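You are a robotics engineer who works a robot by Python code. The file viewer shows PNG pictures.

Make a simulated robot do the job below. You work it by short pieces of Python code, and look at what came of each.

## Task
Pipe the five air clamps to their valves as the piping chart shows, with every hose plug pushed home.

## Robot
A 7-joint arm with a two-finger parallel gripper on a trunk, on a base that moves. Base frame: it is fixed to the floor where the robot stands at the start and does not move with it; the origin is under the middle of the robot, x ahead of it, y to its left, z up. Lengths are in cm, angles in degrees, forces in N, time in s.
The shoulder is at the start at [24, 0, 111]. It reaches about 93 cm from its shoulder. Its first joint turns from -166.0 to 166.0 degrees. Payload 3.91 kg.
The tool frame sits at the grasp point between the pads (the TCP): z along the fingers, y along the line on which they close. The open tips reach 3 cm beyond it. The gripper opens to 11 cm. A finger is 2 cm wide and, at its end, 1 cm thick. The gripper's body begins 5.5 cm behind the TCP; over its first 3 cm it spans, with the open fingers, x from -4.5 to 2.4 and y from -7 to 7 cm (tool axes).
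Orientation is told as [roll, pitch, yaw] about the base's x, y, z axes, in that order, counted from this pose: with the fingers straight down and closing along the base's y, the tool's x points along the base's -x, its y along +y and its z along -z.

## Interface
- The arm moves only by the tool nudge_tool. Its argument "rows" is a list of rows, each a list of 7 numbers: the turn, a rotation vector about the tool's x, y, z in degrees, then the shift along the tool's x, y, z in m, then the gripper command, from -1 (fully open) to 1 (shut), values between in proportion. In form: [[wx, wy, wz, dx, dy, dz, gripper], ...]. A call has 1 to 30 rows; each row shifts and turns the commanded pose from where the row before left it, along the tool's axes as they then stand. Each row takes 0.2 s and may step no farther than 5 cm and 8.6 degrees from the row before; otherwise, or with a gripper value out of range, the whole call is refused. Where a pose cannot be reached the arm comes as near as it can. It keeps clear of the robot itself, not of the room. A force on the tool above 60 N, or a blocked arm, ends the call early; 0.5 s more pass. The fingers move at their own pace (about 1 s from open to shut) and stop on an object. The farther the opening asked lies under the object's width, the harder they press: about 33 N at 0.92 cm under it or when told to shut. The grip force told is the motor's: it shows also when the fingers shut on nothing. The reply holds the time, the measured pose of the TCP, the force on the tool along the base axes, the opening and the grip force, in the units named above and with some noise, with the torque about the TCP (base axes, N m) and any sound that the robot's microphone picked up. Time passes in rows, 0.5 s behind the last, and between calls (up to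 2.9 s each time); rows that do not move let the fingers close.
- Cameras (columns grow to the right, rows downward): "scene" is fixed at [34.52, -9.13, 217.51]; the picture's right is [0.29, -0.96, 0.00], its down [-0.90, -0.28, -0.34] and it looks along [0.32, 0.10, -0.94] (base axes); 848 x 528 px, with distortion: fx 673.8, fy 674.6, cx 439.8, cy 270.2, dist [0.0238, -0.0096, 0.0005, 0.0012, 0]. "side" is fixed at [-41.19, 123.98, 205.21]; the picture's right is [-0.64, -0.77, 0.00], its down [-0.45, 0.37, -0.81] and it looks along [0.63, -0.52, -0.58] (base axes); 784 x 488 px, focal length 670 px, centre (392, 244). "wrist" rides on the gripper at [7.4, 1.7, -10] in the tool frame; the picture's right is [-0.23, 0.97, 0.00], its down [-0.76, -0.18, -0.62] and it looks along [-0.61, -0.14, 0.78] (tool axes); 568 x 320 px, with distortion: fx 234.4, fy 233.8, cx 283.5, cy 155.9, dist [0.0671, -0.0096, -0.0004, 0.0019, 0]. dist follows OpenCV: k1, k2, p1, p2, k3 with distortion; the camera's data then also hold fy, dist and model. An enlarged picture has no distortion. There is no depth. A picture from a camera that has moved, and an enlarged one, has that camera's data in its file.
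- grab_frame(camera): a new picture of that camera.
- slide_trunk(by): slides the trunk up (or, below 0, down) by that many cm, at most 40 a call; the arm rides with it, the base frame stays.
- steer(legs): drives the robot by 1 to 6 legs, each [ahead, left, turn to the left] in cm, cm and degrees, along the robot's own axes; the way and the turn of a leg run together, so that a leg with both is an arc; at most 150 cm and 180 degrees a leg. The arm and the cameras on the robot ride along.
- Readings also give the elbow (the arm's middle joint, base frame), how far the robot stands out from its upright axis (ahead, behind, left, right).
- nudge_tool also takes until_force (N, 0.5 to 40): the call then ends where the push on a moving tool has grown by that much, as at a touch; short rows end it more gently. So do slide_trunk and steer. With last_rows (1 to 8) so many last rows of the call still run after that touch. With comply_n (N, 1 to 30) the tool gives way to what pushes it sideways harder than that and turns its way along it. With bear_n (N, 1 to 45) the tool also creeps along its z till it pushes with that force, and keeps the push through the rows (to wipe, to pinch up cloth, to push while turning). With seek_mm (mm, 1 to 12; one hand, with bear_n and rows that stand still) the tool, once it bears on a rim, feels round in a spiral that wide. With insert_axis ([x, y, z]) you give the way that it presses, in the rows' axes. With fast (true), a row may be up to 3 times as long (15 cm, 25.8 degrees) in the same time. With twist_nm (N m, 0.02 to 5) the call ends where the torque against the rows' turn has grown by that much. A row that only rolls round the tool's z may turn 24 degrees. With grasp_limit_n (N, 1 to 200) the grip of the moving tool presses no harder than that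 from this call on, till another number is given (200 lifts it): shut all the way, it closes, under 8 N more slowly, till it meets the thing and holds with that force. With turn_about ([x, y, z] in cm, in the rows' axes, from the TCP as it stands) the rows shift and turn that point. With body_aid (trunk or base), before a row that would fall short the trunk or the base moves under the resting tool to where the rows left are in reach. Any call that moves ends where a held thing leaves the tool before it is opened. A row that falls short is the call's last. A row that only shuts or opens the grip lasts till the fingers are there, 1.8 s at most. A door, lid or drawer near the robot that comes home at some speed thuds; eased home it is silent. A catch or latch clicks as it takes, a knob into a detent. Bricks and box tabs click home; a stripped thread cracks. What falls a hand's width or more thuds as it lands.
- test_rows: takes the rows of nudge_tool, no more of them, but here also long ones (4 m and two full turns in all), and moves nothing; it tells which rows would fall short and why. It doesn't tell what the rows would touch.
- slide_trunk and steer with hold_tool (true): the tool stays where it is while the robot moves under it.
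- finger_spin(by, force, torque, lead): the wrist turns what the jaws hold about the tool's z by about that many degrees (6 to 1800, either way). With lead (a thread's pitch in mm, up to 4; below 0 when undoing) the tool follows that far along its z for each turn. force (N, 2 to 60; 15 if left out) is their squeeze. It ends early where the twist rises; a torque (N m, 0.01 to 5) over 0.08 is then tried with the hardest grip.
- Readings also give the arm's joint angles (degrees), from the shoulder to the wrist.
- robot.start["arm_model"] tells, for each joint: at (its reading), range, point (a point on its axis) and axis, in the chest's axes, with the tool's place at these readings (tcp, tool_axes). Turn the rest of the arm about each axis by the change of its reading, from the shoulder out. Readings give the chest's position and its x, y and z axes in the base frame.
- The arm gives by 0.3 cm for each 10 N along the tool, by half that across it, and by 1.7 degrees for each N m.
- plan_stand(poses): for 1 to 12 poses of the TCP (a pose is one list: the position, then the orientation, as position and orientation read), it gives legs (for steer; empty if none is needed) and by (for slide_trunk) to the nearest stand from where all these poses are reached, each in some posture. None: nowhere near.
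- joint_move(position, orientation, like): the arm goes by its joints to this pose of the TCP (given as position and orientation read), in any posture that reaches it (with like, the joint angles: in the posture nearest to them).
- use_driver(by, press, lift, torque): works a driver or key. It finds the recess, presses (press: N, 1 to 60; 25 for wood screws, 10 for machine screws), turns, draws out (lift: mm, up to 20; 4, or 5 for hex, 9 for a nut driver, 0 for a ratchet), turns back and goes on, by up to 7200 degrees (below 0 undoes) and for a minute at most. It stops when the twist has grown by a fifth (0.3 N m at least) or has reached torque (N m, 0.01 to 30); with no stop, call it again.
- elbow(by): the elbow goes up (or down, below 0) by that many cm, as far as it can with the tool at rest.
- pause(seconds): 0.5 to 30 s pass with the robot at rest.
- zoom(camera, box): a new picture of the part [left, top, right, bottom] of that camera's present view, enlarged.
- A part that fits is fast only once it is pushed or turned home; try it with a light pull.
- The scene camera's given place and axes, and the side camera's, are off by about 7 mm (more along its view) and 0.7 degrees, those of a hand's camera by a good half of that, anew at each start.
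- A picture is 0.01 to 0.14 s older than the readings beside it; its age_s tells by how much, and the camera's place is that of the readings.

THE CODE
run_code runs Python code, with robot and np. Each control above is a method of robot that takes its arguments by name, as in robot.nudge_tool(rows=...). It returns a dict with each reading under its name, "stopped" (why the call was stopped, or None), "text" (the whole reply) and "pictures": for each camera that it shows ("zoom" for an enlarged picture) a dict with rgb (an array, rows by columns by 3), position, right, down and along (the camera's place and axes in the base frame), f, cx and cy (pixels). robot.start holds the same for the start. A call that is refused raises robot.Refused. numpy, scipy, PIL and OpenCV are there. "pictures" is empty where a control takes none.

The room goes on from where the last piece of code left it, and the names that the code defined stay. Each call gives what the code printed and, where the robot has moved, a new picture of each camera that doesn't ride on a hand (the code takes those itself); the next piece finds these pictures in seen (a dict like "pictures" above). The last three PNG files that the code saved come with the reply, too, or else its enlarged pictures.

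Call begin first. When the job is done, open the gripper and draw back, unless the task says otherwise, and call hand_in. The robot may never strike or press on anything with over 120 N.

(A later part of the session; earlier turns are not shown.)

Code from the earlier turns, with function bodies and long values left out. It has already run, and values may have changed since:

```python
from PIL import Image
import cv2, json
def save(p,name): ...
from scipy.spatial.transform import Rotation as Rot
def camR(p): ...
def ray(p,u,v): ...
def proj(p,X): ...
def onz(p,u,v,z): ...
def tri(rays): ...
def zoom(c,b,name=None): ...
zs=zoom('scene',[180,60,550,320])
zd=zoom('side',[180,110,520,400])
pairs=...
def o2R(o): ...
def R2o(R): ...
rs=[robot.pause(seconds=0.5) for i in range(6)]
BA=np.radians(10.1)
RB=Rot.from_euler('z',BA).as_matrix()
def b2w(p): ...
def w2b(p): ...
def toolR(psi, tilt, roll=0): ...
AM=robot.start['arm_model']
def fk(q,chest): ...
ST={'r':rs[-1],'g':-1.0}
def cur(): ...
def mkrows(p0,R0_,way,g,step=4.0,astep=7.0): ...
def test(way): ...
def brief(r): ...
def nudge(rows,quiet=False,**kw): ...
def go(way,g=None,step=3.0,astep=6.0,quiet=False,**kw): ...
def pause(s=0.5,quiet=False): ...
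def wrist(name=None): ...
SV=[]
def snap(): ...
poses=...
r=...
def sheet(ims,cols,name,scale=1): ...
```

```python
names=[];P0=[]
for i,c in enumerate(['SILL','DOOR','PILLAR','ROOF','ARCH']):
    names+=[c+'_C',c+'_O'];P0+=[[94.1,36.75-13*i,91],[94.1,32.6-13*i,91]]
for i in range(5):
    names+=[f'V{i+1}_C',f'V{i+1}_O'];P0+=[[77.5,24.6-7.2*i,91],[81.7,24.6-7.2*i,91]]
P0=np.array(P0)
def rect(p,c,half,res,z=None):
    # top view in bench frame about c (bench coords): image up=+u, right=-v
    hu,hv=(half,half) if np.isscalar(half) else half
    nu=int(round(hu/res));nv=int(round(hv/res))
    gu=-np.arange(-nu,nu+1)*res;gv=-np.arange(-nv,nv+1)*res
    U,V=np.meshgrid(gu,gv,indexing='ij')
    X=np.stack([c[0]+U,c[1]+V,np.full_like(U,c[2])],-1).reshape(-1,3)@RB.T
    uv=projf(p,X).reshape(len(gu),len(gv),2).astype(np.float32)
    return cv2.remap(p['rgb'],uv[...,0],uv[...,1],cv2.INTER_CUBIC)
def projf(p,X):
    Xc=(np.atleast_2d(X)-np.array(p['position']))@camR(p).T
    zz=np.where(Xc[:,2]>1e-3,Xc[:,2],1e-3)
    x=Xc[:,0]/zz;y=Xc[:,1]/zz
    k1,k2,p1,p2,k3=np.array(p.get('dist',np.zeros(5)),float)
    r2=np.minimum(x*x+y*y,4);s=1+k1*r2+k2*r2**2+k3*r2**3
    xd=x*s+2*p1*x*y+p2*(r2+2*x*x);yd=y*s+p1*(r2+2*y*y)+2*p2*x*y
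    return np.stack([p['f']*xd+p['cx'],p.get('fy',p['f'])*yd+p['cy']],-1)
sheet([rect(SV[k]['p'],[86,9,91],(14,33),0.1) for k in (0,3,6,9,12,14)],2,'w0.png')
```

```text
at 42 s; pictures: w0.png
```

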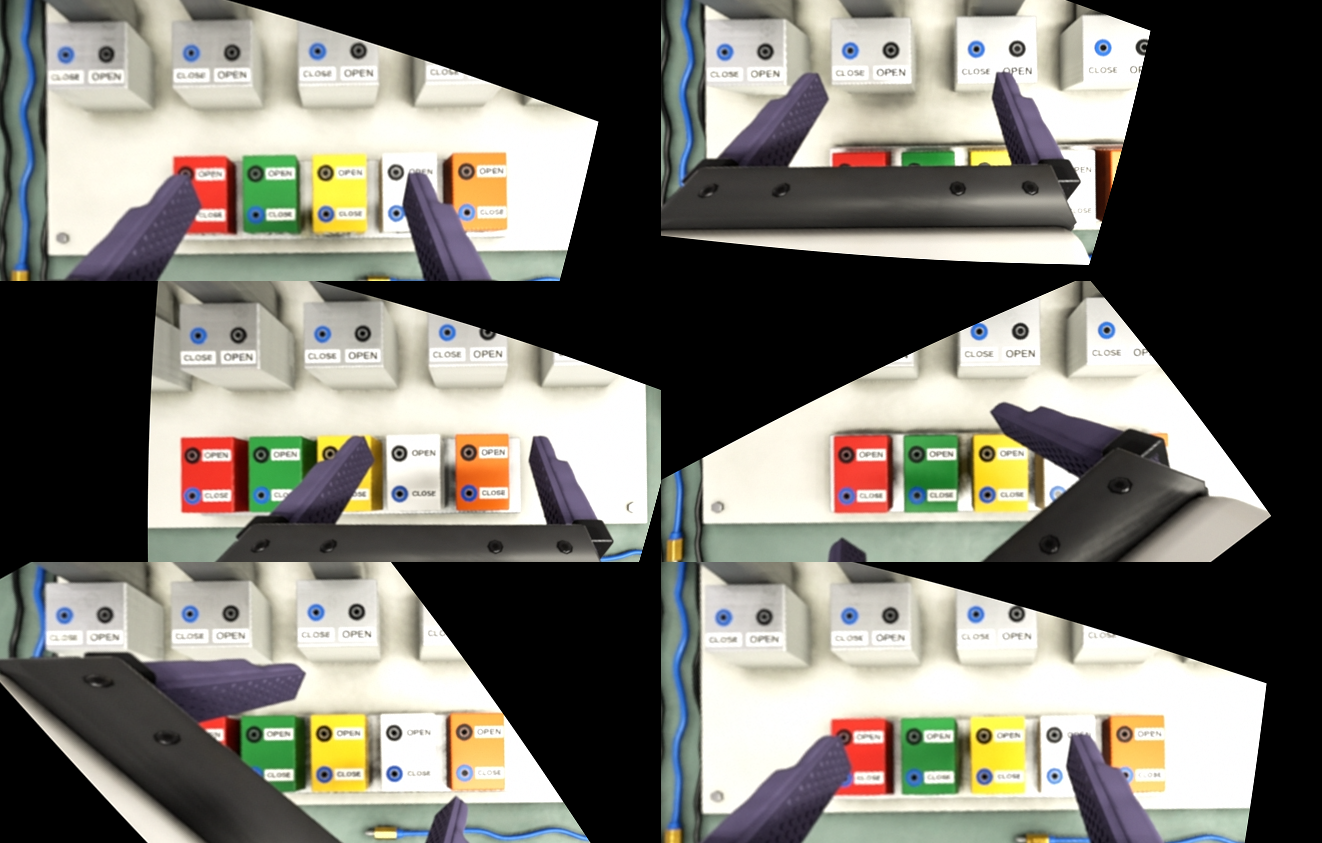

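```python
from scipy.optimize import least_squares
from scipy.ndimage import map_coordinates, gaussian_filter
def findring(p,c,search=1.3,res=0.04,Rr=0.82):
    half=search+1.3
    uv=projf(p,b2w(c))[0];H,W=p['rgb'].shape[:2]
    if not(10<uv[0]<W-10 and 10<uv[1]<H-10): return None
    A=rect(p,c,half,res).astype(np.float32);n=A.shape[0]//2
    G=gaussian_filter(A,(1.5,1.5,0))
    gy,gx=np.gradient(G,axis=(0,1))
    Jxx=(gx*gx).sum(2);Jyy=(gy*gy).sum(2);Jxy=(gx*gy).sum(2);tr=Jxx+Jyy+8
    m=int(1.2/res);yy,xx=np.mgrid[-m:m+1,-m:m+1];rr=np.hypot(xx,yy)+1e-6
    w=np.exp(-((rr*res-Rr)/0.07)**2);w/=w.sum();c2=(xx*xx-yy*yy)/rr**2;s2=2*xx*yy/rr**2
    sc=cv2.filter2D((Jxx-Jyy)/tr,-1,(w*c2).astype(np.float32))+cv2.filter2D(2*Jxy/tr,-1,(w*s2).astype(np.float32))
    Y,X=np.mgrid[-n:n+1,-n:n+1];sc[np.hypot(X,Y)*res>search]=-1
    iy,ix=np.unravel_index(sc.argmax(),sc.shape);s=sc.max()
    cy,cx=float(iy),float(ix)
    th=np.linspace(0,2*np.pi,48,endpoint=False)
    for it in range(2):
        rs_=np.arange(Rr-0.2,Rr+0.2,0.01)/res
        ys=cy+np.outer(np.sin(th),rs_);xs=cx+np.outer(np.cos(th),rs_)
        prof=np.stack([map_coordinates(G[...,k],[ys,xs],order=3) for k in range(3)],-1)
        g=np.linalg.norm(np.gradient(prof,axis=1),axis=2)
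        gw=np.maximum(g-0.7*g.max(1,keepdims=True),0)+1e-9
        re=(gw*rs_).sum(1)/gw.sum(1)
        Am=np.c_[np.ones_like(th),np.cos(th),np.sin(th)]
        f=least_squares(lambda x:Am@x-re,[Rr/res,0,0],loss='cauchy',f_scale=0.6)
        cx+=f.x[1];cy+=f.x[2]
    rms=np.sqrt(np.mean(f.fun**2))*res
    B=np.array([c[0]-(cy-n)*res,c[1]-(cx-n)*res,c[2]])
    return dict(B=B,uv=projf(p,b2w(B))[0],s=s,rms=rms,rad=f.x[0]*res)
OBS=[]
for k,s in enumerate(SV):
    for j,nm in enumerate(names):
        f=findring(s['p'],P0[j]+[0.4,-0.3,0],search=1.6)
        if f and f['s']>0.6 and f['rms']<0.055: OBS.append((k,j,f['uv'],f))
print(len(OBS),np.bincount([o[0] for o in OBS]),np.bincount([o[1] for o in OBS]), np.median([o[3]['rad'] for o in OBS]))
def camcorr(p,x):
    # x[:3] shift in camera axes (cm), x[3:] rotvec deg in camera axes
    q=dict(p);Rc=camR(p).T
    U,_,Vt=np.linalg.svd(Rc);Rc=U@Vt
    q['position']=np.array(p['position'])+Rc@x[:3]
    R2=Rc@Rot.from_rotvec(x[3:],degrees=True).as_matrix()
    q['right'],q['down'],q['along']=R2.T
    return q
def res1(x):
    P=x[6:].reshape(-1,3);cs=[camcorr(s['p'],x[:6]) for s in SV]
    return np.concatenate([(projf(cs[k],b2w(P[j]))[0]-uv) for k,j,uv,_ in OBS]+[x[:3]/0.5*0.5,x[3:6]/0.5*0.5,(P-P0).ravel()*0.01])
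f=least_squares(res1,np.r_[np.zeros(6),P0.ravel()],loss='soft_l1',f_scale=0.5)
XW=f.x[:6];P1=f.x[6:].reshape(-1,3);print(XW);e=f.fun[:2*len(OBS)].reshape(-1,2);print('rms',np.sqrt((e**2).mean()))
for n_,p_ in zip(names,P1): print(n_,p_)
for k in range(len(SV)):
    ek=e[[i for i,o in enumerate(OBS) if o[0]==k]];print(k,len(ek),ek.mean(0),ek.std(0))
```

```text
146 [14  8  5  7  9  9 13 10  8  9  9 10 13  9 13] [ 8  9 11 10 11  8  7  3  2  2  4  6 10  9  9 10  5  7  7  8] 0.8244316063564958
[ 0.17 -0.41 -0.45 -0.03 -0.25  0.24]
rms 0.5797350955281436
SILL_C [95.5  36.12 90.77]
SILL_O [95.57 31.98 90.69]
DOOR_C [95.65 23.2  90.66]
DOOR_O [95.66 19.   90.68]
PILLAR_C [95.73 10.2  90.65]
PILLAR_O [95.71  5.96 90.73]
ROOF_C [95.78 -2.83 90.74]
ROOF_O [95.73 -7.02 90.84]
ARCH_C [ 95.8  -15.81  90.73]
ARCH_O [ 95.81 -20.    90.74]
V1_C [78.96 23.79 90.71]
V1_O [83.18 23.83 90.68]
V2_C [79.   16.56 90.79]
V2_O [83.18 16.62 90.73]
V3_C [79.06  9.38 90.8 ]
V3_O [83.25  9.4  90.77]
V4_C [79.1   2.16 90.73]
V4_O [83.3   2.19 90.7 ]
V5_C [79.17 -5.04 90.69]
V5_O [83.37 -5.01 90.65]
0 14 [-0.6   0.47] [0.25 0.21]
1 8 [0.09 0.28] [0.29 0.26]
2 5 [-0.09 -0.77] [0.29 0.25]
3 7 [0.21 0.06] [0.29 0.07]
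4 9 [-0.37 -0.34] [0.34 0.19]
5 9 [ 0.15 -0.32] [0.25 0.34]
6 13 [-0.17  0.25] [0.19 0.2 ]
7 10 [-0.19  0.45] [0.43 0.18]
8 8 [-0.45  0.69] [0.32 0.18]
9 9 [0.52 0.02] [0.24 0.12]
10 9 [-0.38  0.03] [0.5  0.18]
11 10 [ 0.61 -0.65] [0.27 0.28]
12 13 [-0.4  -0.37] [0.14 0.29]
13 9 [0.79 0.38] [0.22 0.17]
14 13 [ 1.07 -1.1 ] [0.42 0.2 ]
at 42 s; pictures: none, as the robot has not moved
```

```python
# regular layout fit
def layout(x):
    a=np.radians(x[0]);Rz=np.array([[np.cos(a),-np.sin(a)],[np.sin(a),np.cos(a)]])
    P=[]
    for i in range(5):
        for s in (2.1,-2.1): P.append([*(x[1:3]+Rz@[0,26-13*i+s]),x[5]])
    for i in range(5):
        for s in (-2.1,2.1): P.append([*(x[3:5]+Rz@[s,14.4-7.2*i]),x[6]])
    return np.array(P)
f=least_squares(lambda x:(layout(x)-P1).ravel(),[0,95.7,8,81,9.4,90.7,90.7]);print(f.x,np.abs(f.fun).max())
PB=layout(f.x);PORT=dict(zip(names,PB))
go([(b2w([66,-20,112]),toolR(0,45)),(b2w([58,-28,114]),toolR(0,45))])
FIX={}
def zraw(c,box): return robot.zoom(camera=c,box=[int(round(x)) for x in box])['pictures']['zoom']
for cam in ('scene','side'):
    base=robot.start['pictures'][cam]
    zz=[]
    for grp in ([0,1,2,3],[4,5,6,7],[6,7,8,9],[10,11,12,13,14,15],[14,15,16,17,18,19]):
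        uv=projf(base,PB[grp]@RB.T);c=uv.mean(0)
        w_=80 if cam=='scene' else 70
        zz.append((zraw(cam,[c[0]-w_,c[1]-w_*0.62,c[0]+w_,c[1]+w_*0.62]),grp))
    FIX[cam]=zz
# first guess from the hand-picked points
hp={'SILL_C':0,'SILL_O':1,'ARCH_C':8,'ARCH_O':9,'V1_O':11,'V1_C':10,'V5_O':19,'V5_C':18}
XC={}
for cam,z_,ix in (('scene',zs,0),('side',zd,1)):
    fr=lambda x:np.concatenate([projf(camcorr(z_,x),b2w(PB[j]))[0]-pairs[k][ix] for k,j in hp.items()]+[x[:3]/0.9,x[3:]/0.7])
    x=least_squares(fr,np.zeros(6)).x
    ob=[]
    for p,grp in FIX[cam]:
        for j in grp:
            g=findring(camcorr(p,x),PB[j],search=0.6)
            if g and g['s']>0.6: ob.append((p,j,g['uv']))
    fr=lambda x:np.concatenate([(projf(camcorr(p,x),b2w(PB[j]))[0]-uv)/0.7 for p,j,uv in ob]+[x[:3]/[0.7,0.7,1.2],x[3:]/0.7])
    f=least_squares(fr,x,loss='soft_l1');XC[cam]=f.x;print(cam,len(ob),f.x,np.sqrt(np.mean(f.fun[:-6]**2))*0.7)
XC['wrist']=XW
```

```text
[ 0.31 95.69  8.08 81.16  9.39 90.72 90.73] 0.11223118294913093
t 45.7 B [ 58.02 -28.04 113.53] o [-0.1, 45.0, -169.4] F [-0.4, 0.7, 0.3] w 11.0 gf 0.0 q [100, 86, -56, 132, -87, 76, 23] elb [14.0, -39.0, 110.0] 
    ["joints allow a turn about the tool's z of: [150.0, -190.0]"]
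   err [-0.02  0.04  0.47] 0.58
scene 24 [ 1.19 -2.21  0.71  0.17 -0.19 -0.34] 0.201103699477491
side 24 [-0.19 -0.11  0.17  0.03  0.18 -0.3 ] 0.12592295584518168
at 46 s; pictures: scene, side, 082_zoom.png, 083_zoom.png, 084_zoom.png
```

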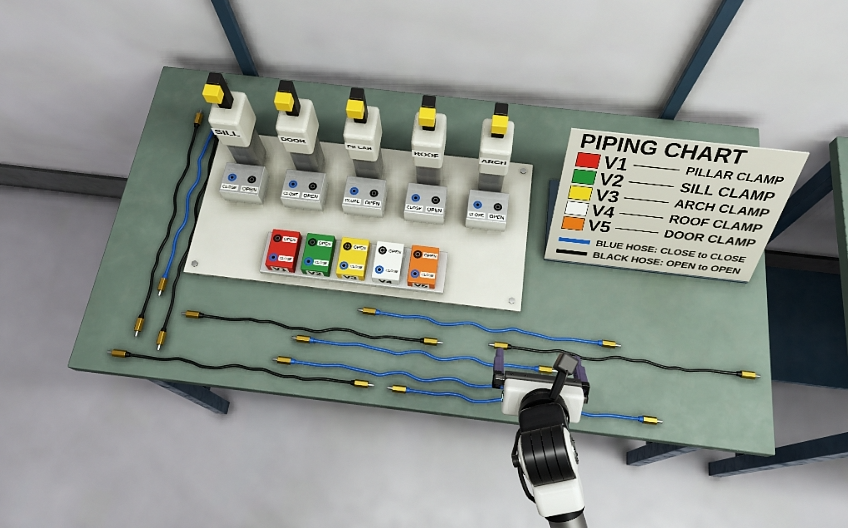

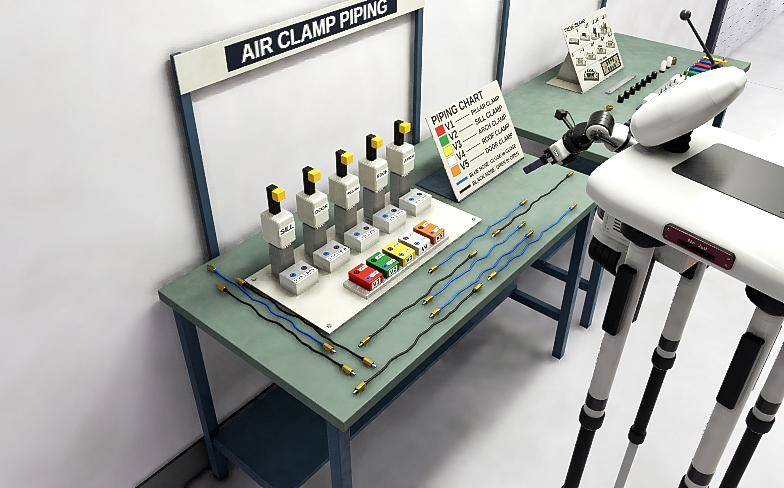

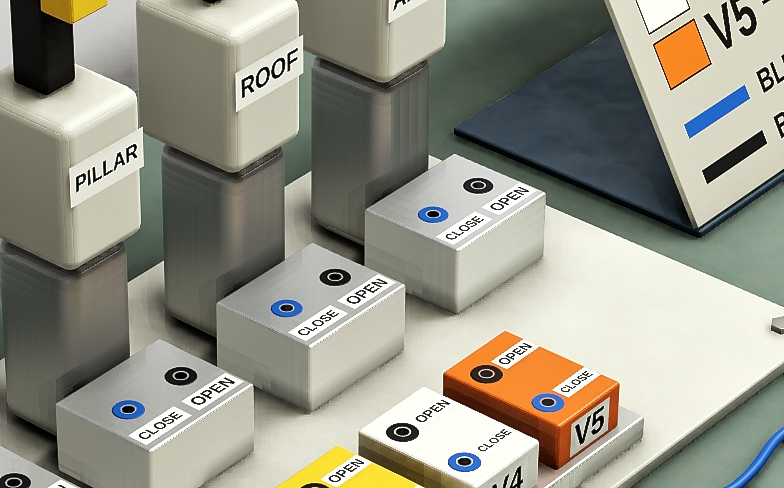

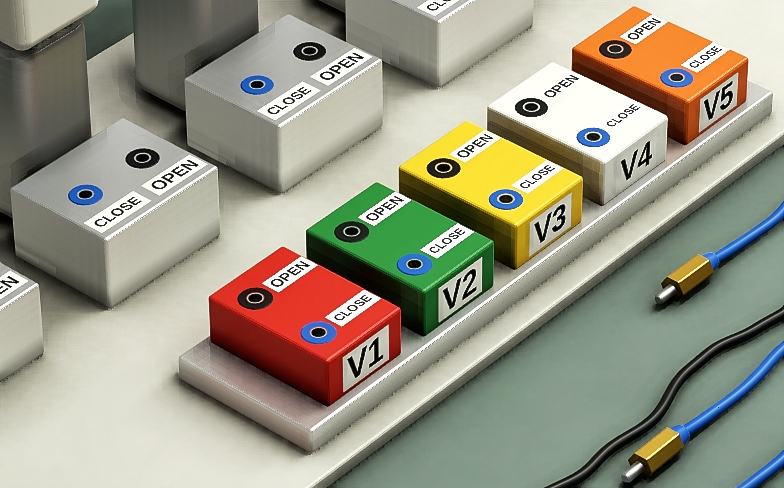

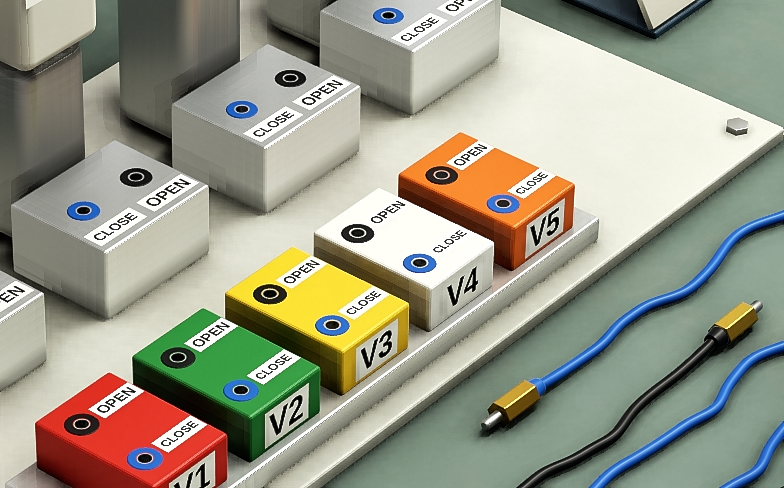

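```python
def grab(c): return camcorr(robot.grab_frame(camera=c)['pictures'][c],XC[c])
BASE={c:camcorr(robot.start['pictures'][c],XC[c]) for c in ('scene','side')}
def zat(c,B,half=6):
    base=BASE[c] if c!='wrist' else grab('wrist')
    X=b2w(B);uv=projf(base,X)[0];d=(X-base['position'])@base['along']
    H,W=base['rgb'].shape[:2]
    h=max(half*base['f']/d,H/12);w_=h*W/H
    l=np.clip(uv[0]-w_,0,max(0,W-2*w_));t=np.clip(uv[1]-h,0,max(0,H-2*h))
    return camcorr(zraw(c,[l,t,min(W,l+2*w_),min(H,t+2*h)]),XC[c])
def grid(A,c,res,stepcm,col=(255,0,255),lab=True,ticks=True):
    A=A.copy();nu,nv=A.shape[0]//2,A.shape[1]//2
    us=np.arange(np.ceil((c[0]-nu*res)/stepcm)*stepcm,c[0]+nu*res,stepcm);vs=np.arange(np.ceil((c[1]-nv*res)/stepcm)*stepcm,c[1]+nv*res,stepcm)
    for u in us:
        y=int(round(nu-(u-c[0])/res))
        if lab: cv2.putText(A,f'{u:g}',(2,y+4),0,0.4,col,1,cv2.LINE_AA)
        for v in vs:
            x=int(round(nv-(v-c[1])/res)); cv2.circle(A,(x,y),1,col,-1)
    for v in vs:
        x=int(round(nv-(v-c[1])/res))
        if lab: cv2.putText(A,f'{v:g}',(x-8,12),0,0.4,col,1,cv2.LINE_AA)
    return A
def top(name='top.png',c=(82,5,86),half=(32,68),res=0.1,p=None):
    if p is None:
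        uv=projf(BASE['scene'],np.array([b2w([c[0]+a*half[0],c[1]+b*half[1],c[2]]) for a in(-1,1) for b in (-1,1)]))
        lo=np.maximum(uv.min(0),0);hi=np.minimum(uv.max(0),[848,528])
        p=camcorr(zraw('scene',[*lo,*hi]),XC['scene'])
    Image.fromarray(grid(rect(p,c,half,res),c,res,10 if res>0.06 else 5 if res>0.03 else 1)).save(name)
top()
B=w2b(onz(BASE['scene'],369,311,86));print(B)
a=zat('scene',B,4);b=zat('side',B,4)
def crop(p,B,half,size=420):
    X=b2w(B);uv=projf(p,X)[0];d=(X-p['position'])@p['along'];h=half*p['f']/d
    s=size/(2*h);M=np.array([[s,0,size/2-s*uv[0]],[0,s,size/2-s*uv[1]]])
    q=dict(p);q['rgb']=cv2.warpAffine(p['rgb'],M,(size,size),flags=cv2.INTER_CUBIC)
    q['f']=p['f']*s;q['fy']=p.get('fy',p['f'])*s;q['cx']=p['cx']*s+M[0,2];q['cy']=p['cy']*s+M[1,2]
    return q
ca,cb=crop(a,B,3.5,560),crop(b,B,3.5,560)
sheet([ca['rgb'],cb['rgb']],2,'z0.png')
```

```text
[71.63  3.48 86.  ]
at 46 s; pictures: top.png, z0.png
```

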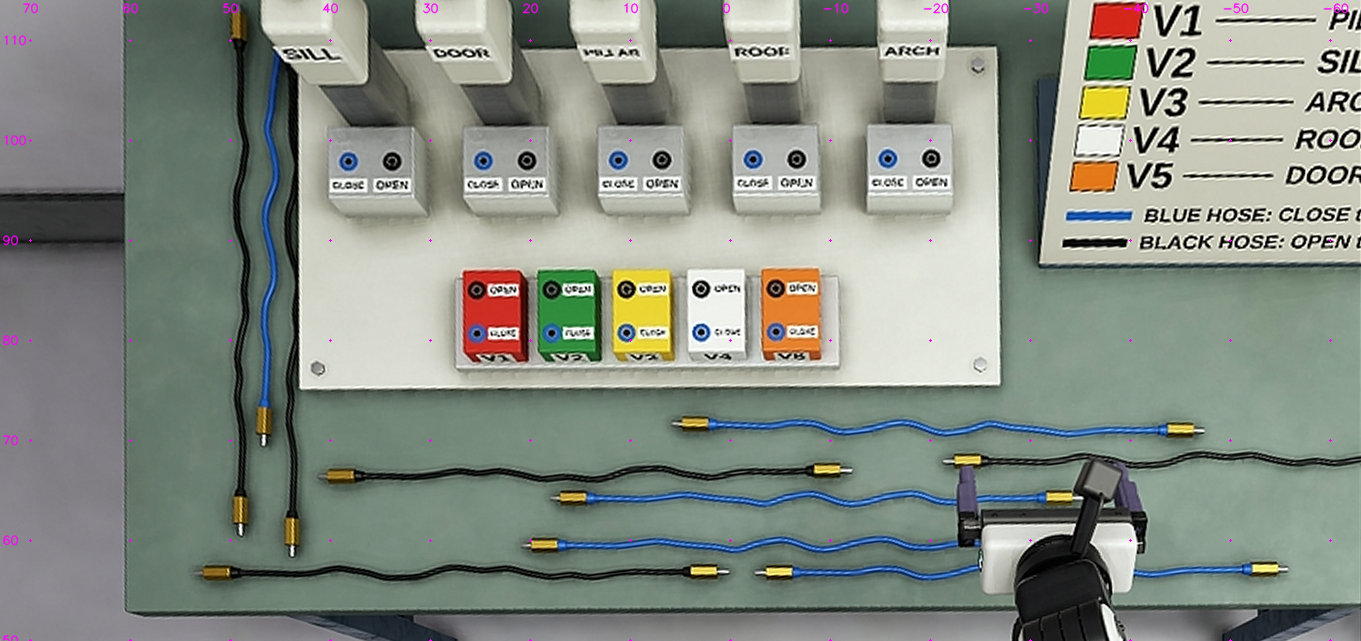

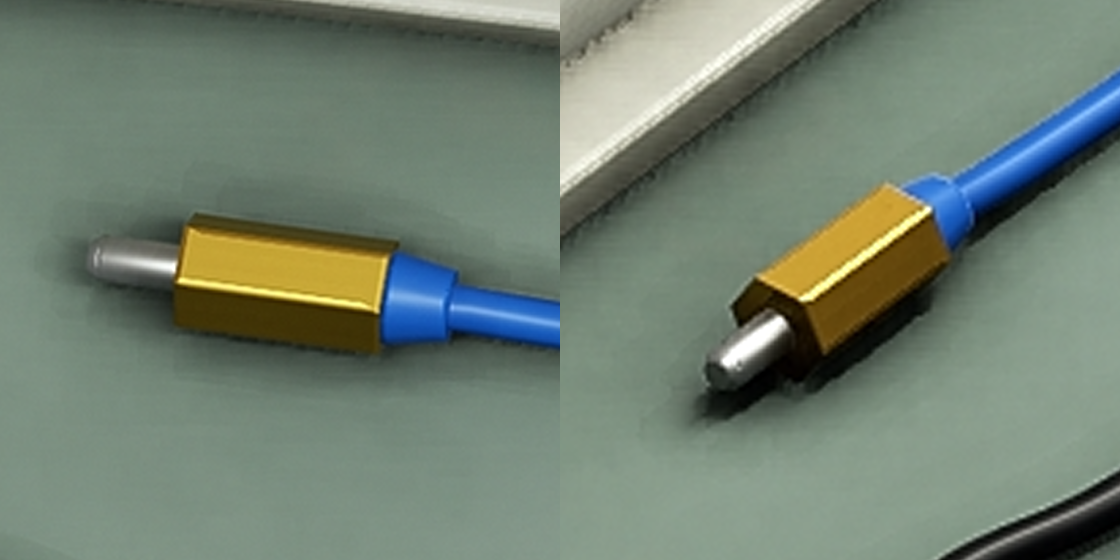

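```python
def tb(*obs):
    X,e=tri([ray(p,*uv) for p,uv in obs]);return w2b(X),e
for k,(a_,b_) in {'tip':((88,256),(717-560,377)),'topfront_near':((178,280),(803-560,302)),'topfront_far':((184,226),(757-560,275)),'topback_near':((384,301),(932-560,208)),'topback_far':((391,251),(888-560,183)),'sidefront':((175,326),(822-560,354))}.items():
    print(k,*tb((ca,a_),(cb,b_)))
go((b2w([62,15,100]),toolR(0,45)),g=-1)
def gcmd(w): return 1-2*w/11.0
def grip(w,**kw):
    ST['g']=float(np.clip(gcmd(w),-1,1));return nudge([[0,0,0,0,0,0,ST['g']]],**kw)
grip(2.4);pause()
p,R=cur();Bt=w2b(p)
a=crop(zat('scene',Bt+[-4,0,5],13),Bt+[-4,0,5],13,560);b=crop(zat('side',Bt+[-4,0,5],13),Bt+[-4,0,5],13,560)
def draw(p,Xs,col=(255,0,0),r=2):
    for uv in projf(p,np.array(Xs)): cv2.circle(p['rgb'],(int(round(uv[0]*8)),int(round(uv[1]*8))),r*8,col,-1,cv2.LINE_AA,3)
w=grab('wrist');w=crop(w,Bt,8,560)
for q in (a,b,w): draw(q,[p+R@np.array(t) for t in ([0,0,0],[0,1.2,3],[0,-1.2,3],[7.4,1.7,-10])])
sheet([a['rgb'],b['rgb'],w['rgb']],3,'z0.png')
```

```text
tip [71.66  5.93 85.9 ] [0.0, 0.0]
topfront_near [71.32  4.67 86.5 ] [0.0, 0.0]
topfront_far [72.01  4.7  86.59] [0.01, 0.01]
topback_near [71.34  2.06 86.48] [0.05, 0.05]
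topback_far [72.    2.08 86.54] [0.02, 0.02]
sidefront [70.92  4.71 85.9 ] [0.03, 0.03]
t 47.1 B [ 59.21 -15.67 109.57] o [0.0, 44.9, -169.5] F [-0.5, 0.4, -0.3] w 11.0 gf 0.1 q [90, 91, -60, 147, -98, 75, 50] elb [20.0, -40.0, 114.0] 
    ['out of reach, approached as far as the arm can: row 5 (row 5: joint 4 at its end (1 is at the shoulder); short by 1.1 cm and 0.0 degrees)', "joints allow a turn about the tool's z of: [120.0, -220.0]"]
   err [ 2.79 30.67 -9.57] 0.41
t 48.2 B [ 59.22 -15.65 109.57] o [-0.2, 45.1, -170.0] F [-0.11, 0.06, -0.19] w 2.35 gf 0.1 q [90, 92, -60, 147, -98, 75, 50] elb [20.0, -40.0, 114.0] 
    ["joints allow a turn about the tool's z of: [120.0, -220.0]"]
t 48.7 B [ 59.23 -15.64 109.57] o [-0.2, 45.1, -170.0] F [-0.21, 0.17, -0.08] w 2.35 gf 0.0 q [90, 92, -60, 147, -98, 75, 50] elb [20.0, -40.0, 114.0]
at 49 s; pictures: scene, side, z0.png
```

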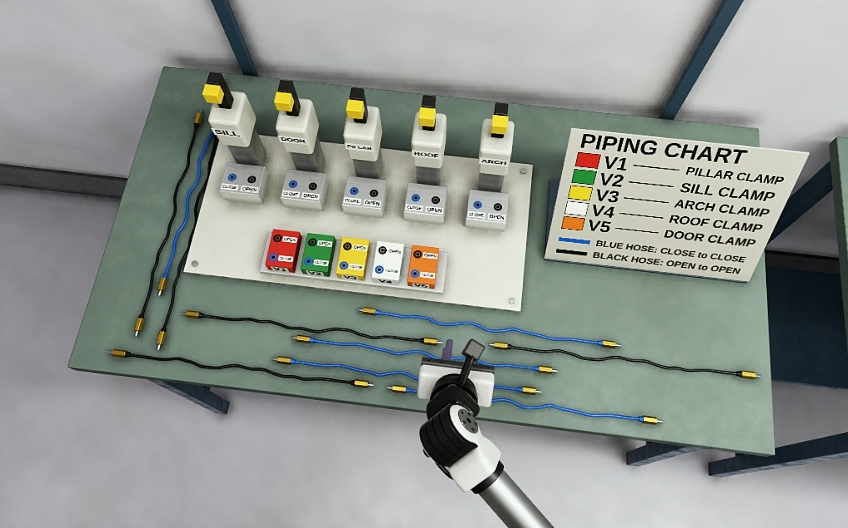

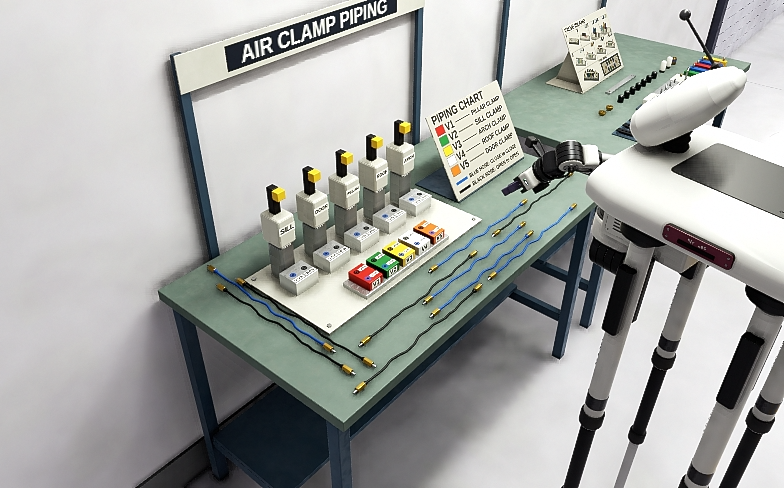

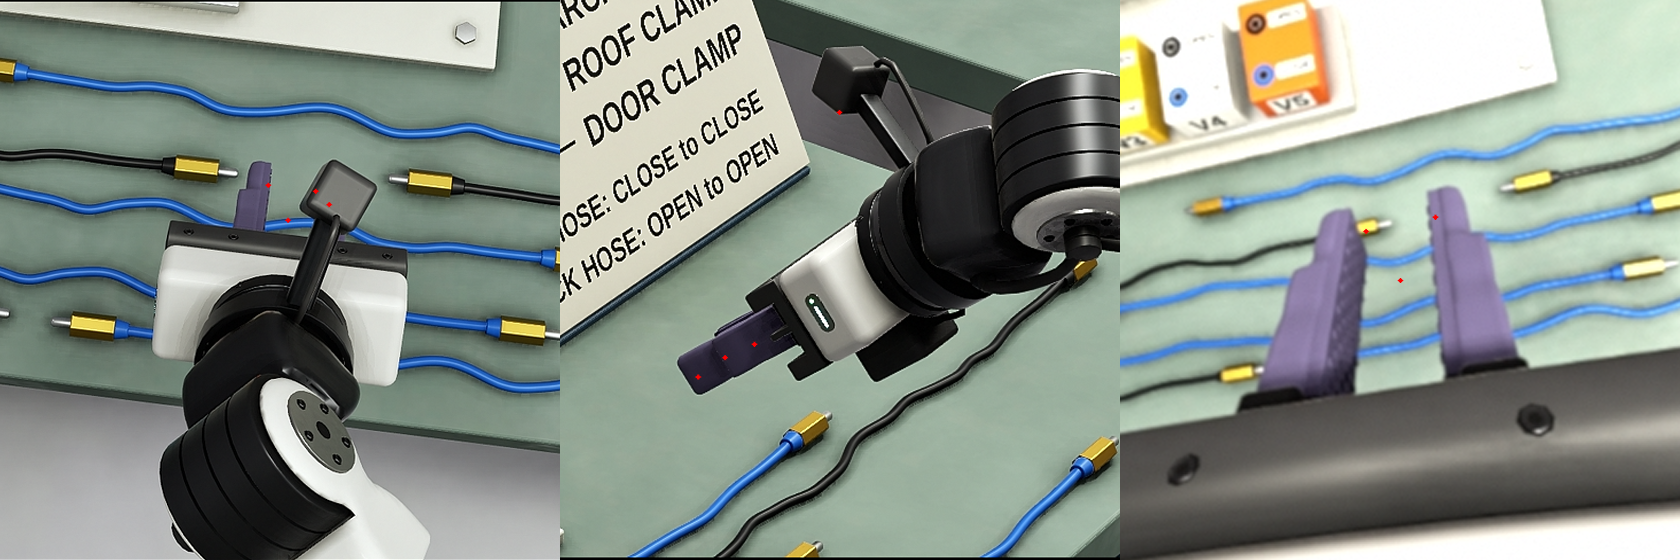

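```python
class Fail(Exception): pass
def short(r): return 'out of reach' in r['text'] or 'short by' in r['text']
def brief(r):
    p=w2b(r['position'])
    print('t',r['time_s'],'B',p,'F',w2b(r.get('mean force',r['wrist_force'])).round(1),'w',r['width'],'gf',r['finger_force'],'q',np.round(r['joint angles']).astype(int).tolist(),'elb',np.round(w2b(r['elbow'])).astype(int).tolist(),'STOP:'+str(r['stopped']) if r['stopped'] else '')
    extra=[l for l in r['text'].split('\n') if l.split(':')[0] not in ('time_s','position','orientation','wrist_force','mean force','moment','width','finger_force','joint angles','elbow','trunk travel left (down, up)','robot x, y, heading','stands out','chest position','chest axes',"joints allow a turn about the tool's z of")]
    if extra: print('   ',extra)
def go(way,g=None,step=3.0,astep=6.0,quiet=False,fix=0,ok_stop=False,**kw):
    if isinstance(way,tuple): way=[way]
    if g is not None: ST['g']=g
    p,R=cur()
    rows=mkrows(p,R,way,ST['g'],step,astep)
    for i in range(0,len(rows),30):
        r=nudge(rows[i:i+30],quiet=True,**kw)
        if short(r): brief(r); raise Fail('short')
        if r['stopped']:
            if ok_stop: return r
            raise Fail(r['stopped'])
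    for k in range(fix+1):
        p,R=cur()
        e=way[-1][0]-p;ea=Rot.from_matrix(R.T@way[-1][1]).magnitude()*57.3
        if k==fix or (np.linalg.norm(e)<0.06 and ea<0.4): break
        r=nudge(mkrows(p,R,[way[-1]],ST['g']),quiet=True)
    if not quiet: brief(r);print('   err',w2b(e),round(ea,2))
    return r
def brassmask(A):
    h=cv2.cvtColor(A,cv2.COLOR_RGB2HSV)
    m=((h[...,0]>=13)&(h[...,0]<=32)&(h[...,1]>110)&(h[...,2]>40)).astype(np.uint8)
    return cv2.morphologyEx(m,cv2.MORPH_CLOSE,np.ones((9,9),np.uint8))
def findplug(B,nose,p=None,z=85.9,half=4,res=0.025,vis=None):
    # B: rough bench u,v ; nose: rough heading of the nose (deg)
    c=np.array([B[0],B[1],z],float)
    if p is None: p=zat('scene',c,half+1)
    A=rect(p,c,half,res);n=A.shape[0]//2
    m=brassmask(A);k,lab,st,cen=cv2.connectedComponentsWithStats(m)
    cand=[i for i in range(1,k) if st[i,4]*res*res>1.0]
    if not cand: raise Fail('no plug')
    i=min(cand,key=lambda i:np.hypot(*(cen[i]-n)))
    ys,xs=np.nonzero(lab==i);hull=cv2.convexHull(np.c_[xs,ys].astype(np.int32))
    mm=np.zeros_like(m);cv2.fillConvexPoly(mm,hull,1);ys,xs=np.nonzero(mm)
    U=np.c_[c[0]-(ys-n)*res,c[1]-(xs-n)*res];cc=U.mean(0)
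    angs=np.radians(np.arange(nose-45,nose+45,0.25))
    hp=np.c_[-hull[:,0,1],-hull[:,0,0]]*res
    wd=np.array([np.ptp(hp@[-np.sin(a),np.cos(a)]) for a in angs]);a=angs[wd.argmin()]
    d=np.array([np.cos(a),np.sin(a)])
    if vis is not None:
        A=A.copy();cv2.polylines(A,[hull],True,(255,0,255),1)
        for s in (0,2.5):
            q=cc+s*d;cv2.circle(A,(int(n-(q[1]-c[1])/res),int(n-(q[0]-c[0])/res)),3,(255,0,0),-1)
        vis.append(A)
    return np.array([*cc,z]),float(np.degrees(a)),(round(wd.min(),2),round(np.ptp(hp@d),2))
def inhand(a=45,h=0.65,s0=-0.5):
    a=np.radians(a);n=np.array([-np.cos(a),0,np.sin(a)]);m=np.array([-np.sin(a),0,-np.cos(a)])
    return np.array([1,0,3.])+h*m-s0*n,n,m
def pickpose(C,nose,a=45,up=0,h=0.65,s0=-0.5):
    R=toolR(nose+180,-a);c,n,m=inhand(a,h,s0)
    return b2w(np.array(C)+[0,0,up])-R@c,R
V=[]
C,nose,sz=findplug([71,-45],-90,vis=V);print(C,nose,sz)
way=[(b2w([66,-25,108]),toolR(45,10)),(b2w([70,-38,102]),toolR(90,-20)),pickpose(C,nose,up=5)]
print(test(way+[pickpose(C,nose)])['text'])
go(way,g=gcmd(2.8),fix=1)
w=grab('wrist');draw(w,[b2w(C)],r=1)
sheet([V[0],cv2.resize(w['rgb'],None,fx=1.5,fy=1.5)],2,'z0.png')
```

```text
[ 71.   -45.04  85.9 ] -90.75 (np.float64(1.48), np.float64(2.72))
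every row is in reach
t 54.7 B [ 71.28 -43.12  93.07] F [-0.4 -0.6  0.2] w 2.85 gf 0.1 q [62, 102, -107, 95, -120, 91, -64] elb [38, -37, 118] 
   err [-0.26 -0.01  0.01] 0.34
at 55 s; pictures: scene, side, z0.png
```

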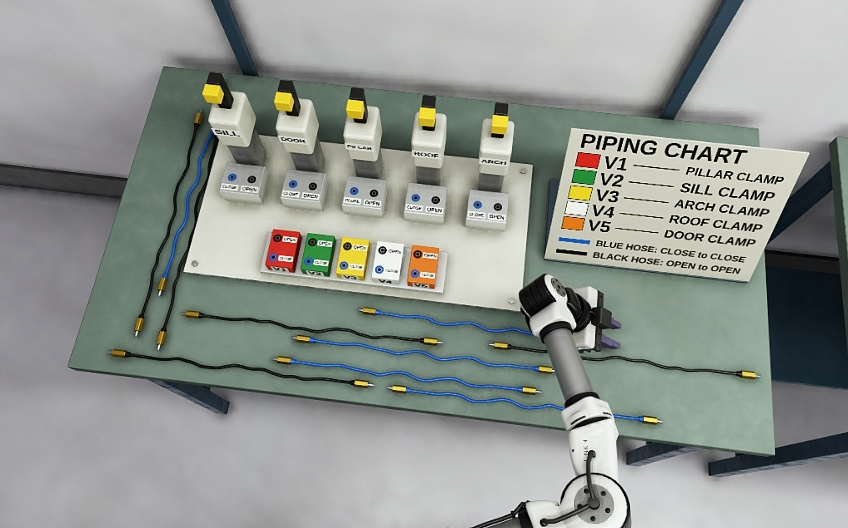

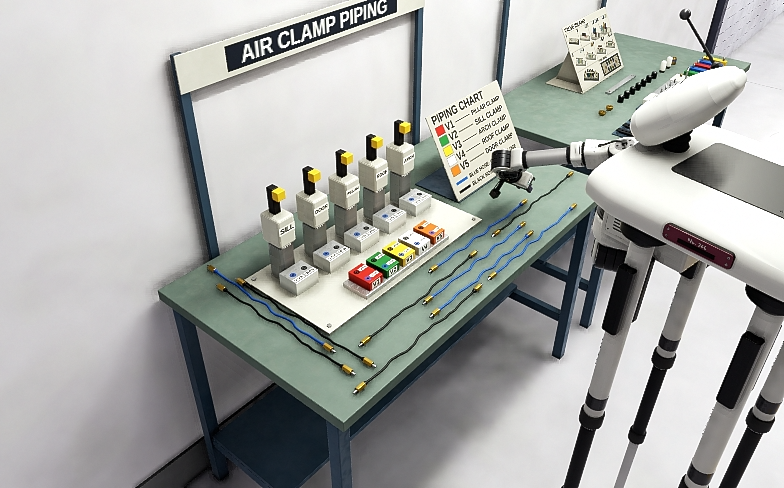

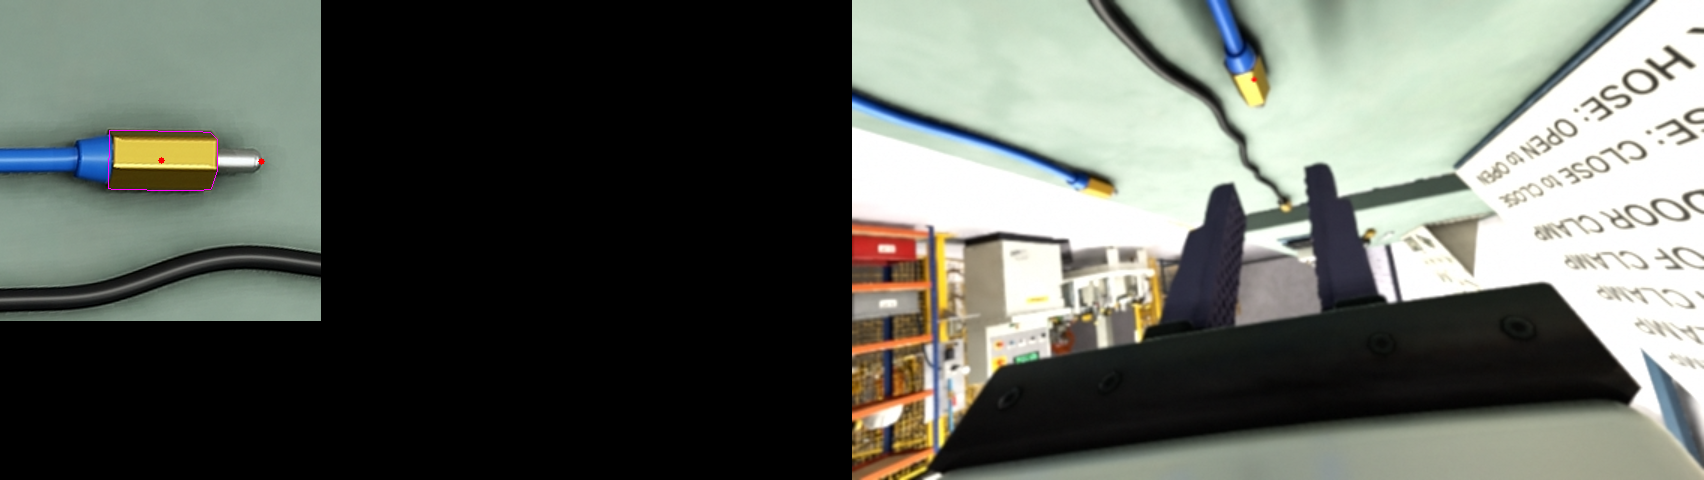

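```python
tp,tR=pickpose(C,nose,up=5)
def rel(dB,quiet=True,n=1,hold=0,**kw):
    p,R=cur();d=R.T@b2w(dB)/100/n
    return nudge([[0,0,0,*map(float,d),ST['g']]]*n+[[0,0,0,0,0,0,ST['g']]]*hold,quiet=quiet,**kw)
def err(): 
    p,R=cur();print(w2b(tp-p),Rot.from_matrix(R.T@tR).as_rotvec(degrees=True))
pause(quiet=True);err()
rel([0,0,0]);err()
rel([-0.26,0,0]);err();pause(quiet=True);err()
rel([-0.1,0,0]);err()
rel([0.1,0,0]);err()
rel([0.1,0,0]);err()
rel([0,0,-0.1]);err()
rel([0,0,-1],n=2);err();pause(quiet=True);err()
rel([0,0,1],n=2);err();pause(quiet=True);err()
```

```text
[-0.26 -0.01 -0.  ] [-0.08 -0.1   0.32]
[-0.26 -0.   -0.  ] [-0.08 -0.1   0.32]
[0.1  0.06 0.05] [ 0.05 -0.2   0.25]
[0.09 0.05 0.06] [-0.05 -0.1   0.25]
[ 0.06  0.   -0.1 ] [ 0.12 -0.1   0.32]
[ 0.09 -0.   -0.02] [-0.05 -0.1   0.25]
[-0.07  0.15 -0.11] [-0.05 -0.1   0.25]
[-0.16  0.07  0.24] [-0.15  0.    0.25]
[0.02 0.18 1.11] [ 0.09 -0.2  -0.11]
[0.01 0.17 1.1 ] [ 0.26 -0.2  -0.04]
[-0.18  0.11  0.14] [ 0.26 -0.2  -0.04]
[-0.16  0.12  0.19] [ 0.26 -0.2  -0.04]
at 61 s; pictures: scene, side
```

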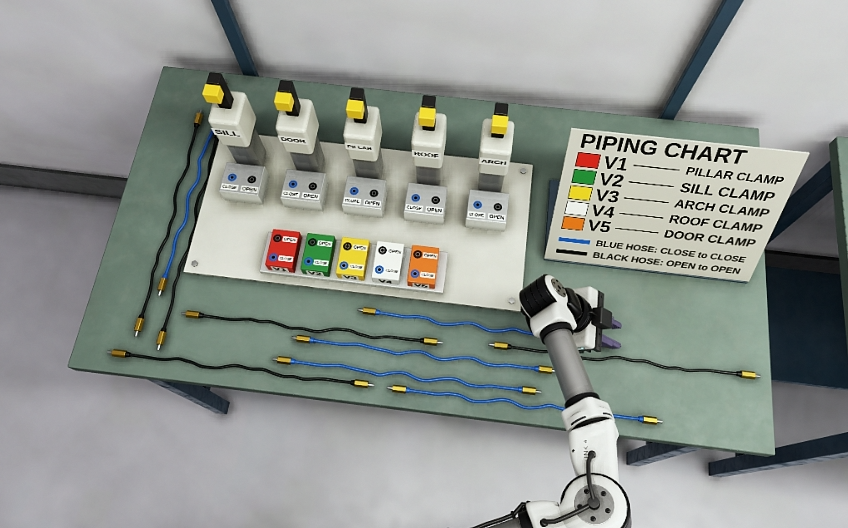

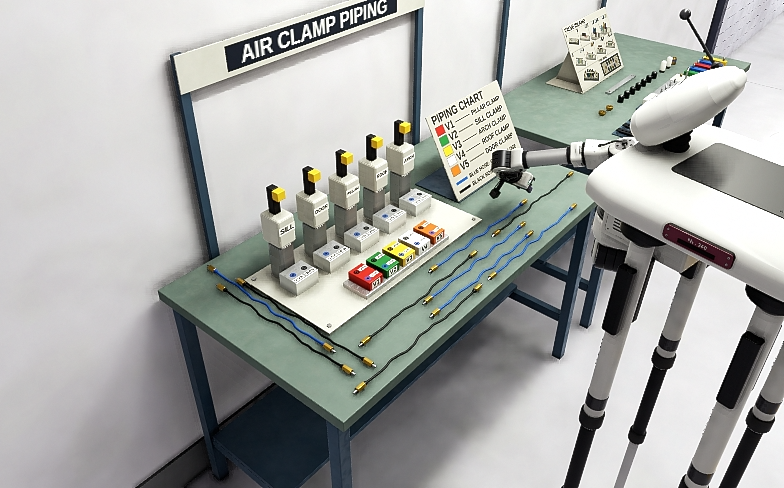

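```python
go(pickpose(C,nose,up=1.2),fix=1)
r=rel([0,0,-1.8],n=12,until_force=3,quiet=False)
pause()
p,R=cur();print('corner',w2b(p+R@[1,0,3]),'plug in tool',R.T@(b2w(C)-p),inhand()[0])
def views(B,half=4,size=480,cams=('scene','side','wrist'),marks=(),name='z0.png'):
    out=[]
    for c in cams:
        q=crop(zat(c,B,half*1.05),B,half,size)
        if len(marks): draw(q,[b2w(m) for m in marks],r=2)
        out.append(q)
    if name: sheet([q['rgb'] for q in out],len(out),name)
    return out
views(C,5);
```

```text
t 62.6 B [ 70.95 -43.12  89.21] F [0.3 0.5 0.2] w 2.85 gf 0.0 q [62, 99, -109, 95, -124, 90, -61] elb [38, -37, 115] 
   err [ 0.08 -0.01  0.07] 0.45
t 65.5 B [ 71.07 -43.16  87.77] F [0.1 0.8 1.4] w 2.85 gf 0.3 q [61, 98, -110, 94, -125, 89, -61] elb [39, -37, 115] STOP:stopped in row 12: the force on the tool changed by as much as was asked; the commanded pose now lies on the row's line, as far along as the tool got
    ["stopped in row 12: the force on the tool changed by as much as was asked; the commanded pose now lies on the row's line, as far along as the tool got"]
t 66.1 B [ 71.07 -43.17  87.78] F [0.1 0.1 0.3] w 2.85 gf 0.0 q [61, 98, -110, 94, -125, 89, -60] elb [38, -37, 115] 
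corner [ 71.06 -44.6   84.96] plug in tool [ 0.02 -0.05  2.65] [0.19 0.   2.89]
at 66 s; pictures: scene, side, z0.png
```

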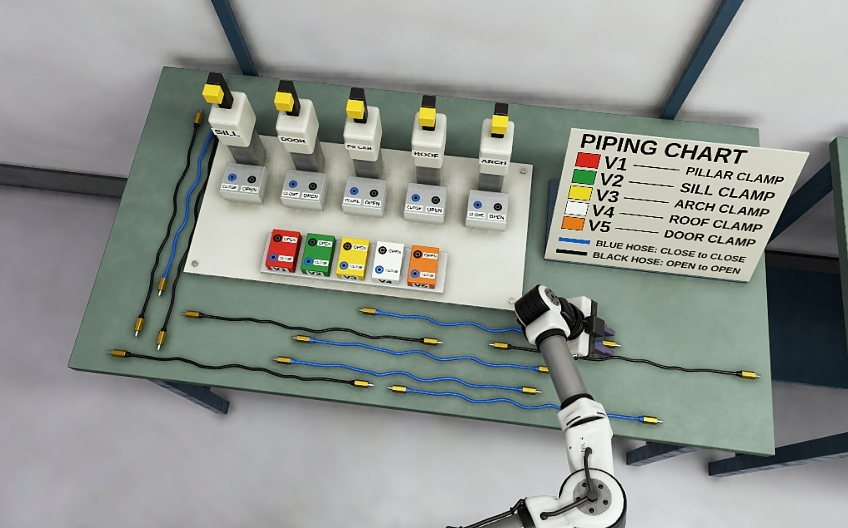

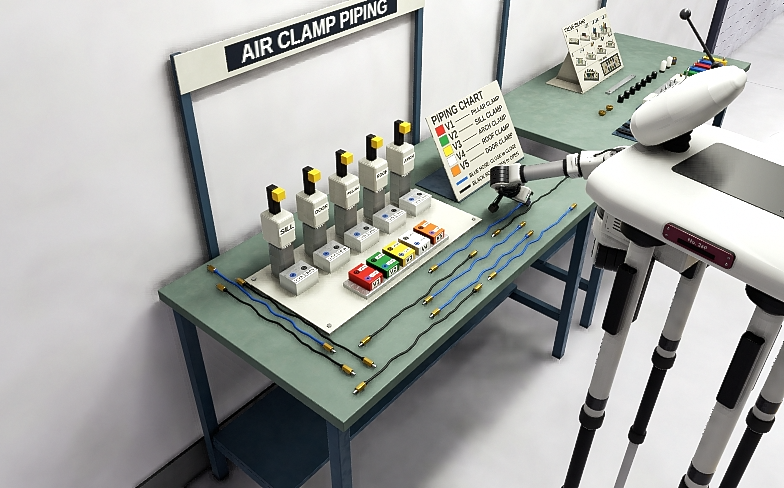

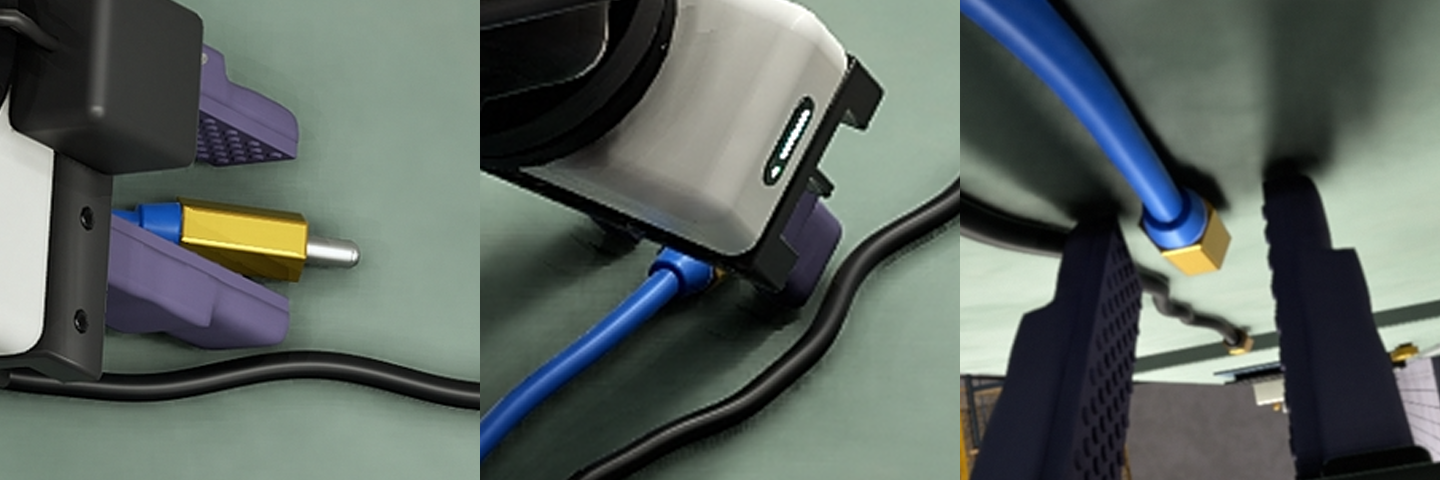

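```python
rel([0,0,0.06])
grip(0);pause()
v1=views(C,3,name='z0.png')
rel([0,1,8],n=5,quiet=False);pause()
p,R=cur();Cn=w2b(p+R@[0.05,0,2.7])
v2=views(Cn,3,name='z1.png',marks=[Cn,w2b(p+R@([0.05,0,2.7]+2.5*inhand()[1]))])
```

```text
t 67.4 B [ 71.07 -43.08  87.82] F [ 0.2 -0.2  0.1] w 1.34 gf 32.7 q [61, 98, -110, 94, -125, 89, -60] elb [38, -37, 115] 
t 67.9 B [ 71.07 -43.08  87.82] F [-0.3  0.1  0.5] w 1.34 gf 32.3 q [61, 98, -110, 94, -125, 89, -60] elb [38, -37, 115] 
t 69.3 B [ 71.22 -42.17  96.  ] F [ 0.5 -0.4  0. ] w 1.34 gf 32.6 q [62, 105, -105, 97, -118, 93, -64] elb [38, -37, 120] 
t 69.8 B [ 71.23 -42.2   95.95] F [ 0.1  0.1 -0.5] w 1.34 gf 33.1 q [62, 105, -105, 97, -118, 93, -64] elb [37, -36, 119]
at 70 s; pictures: scene, side, z0.png, z1.png
```

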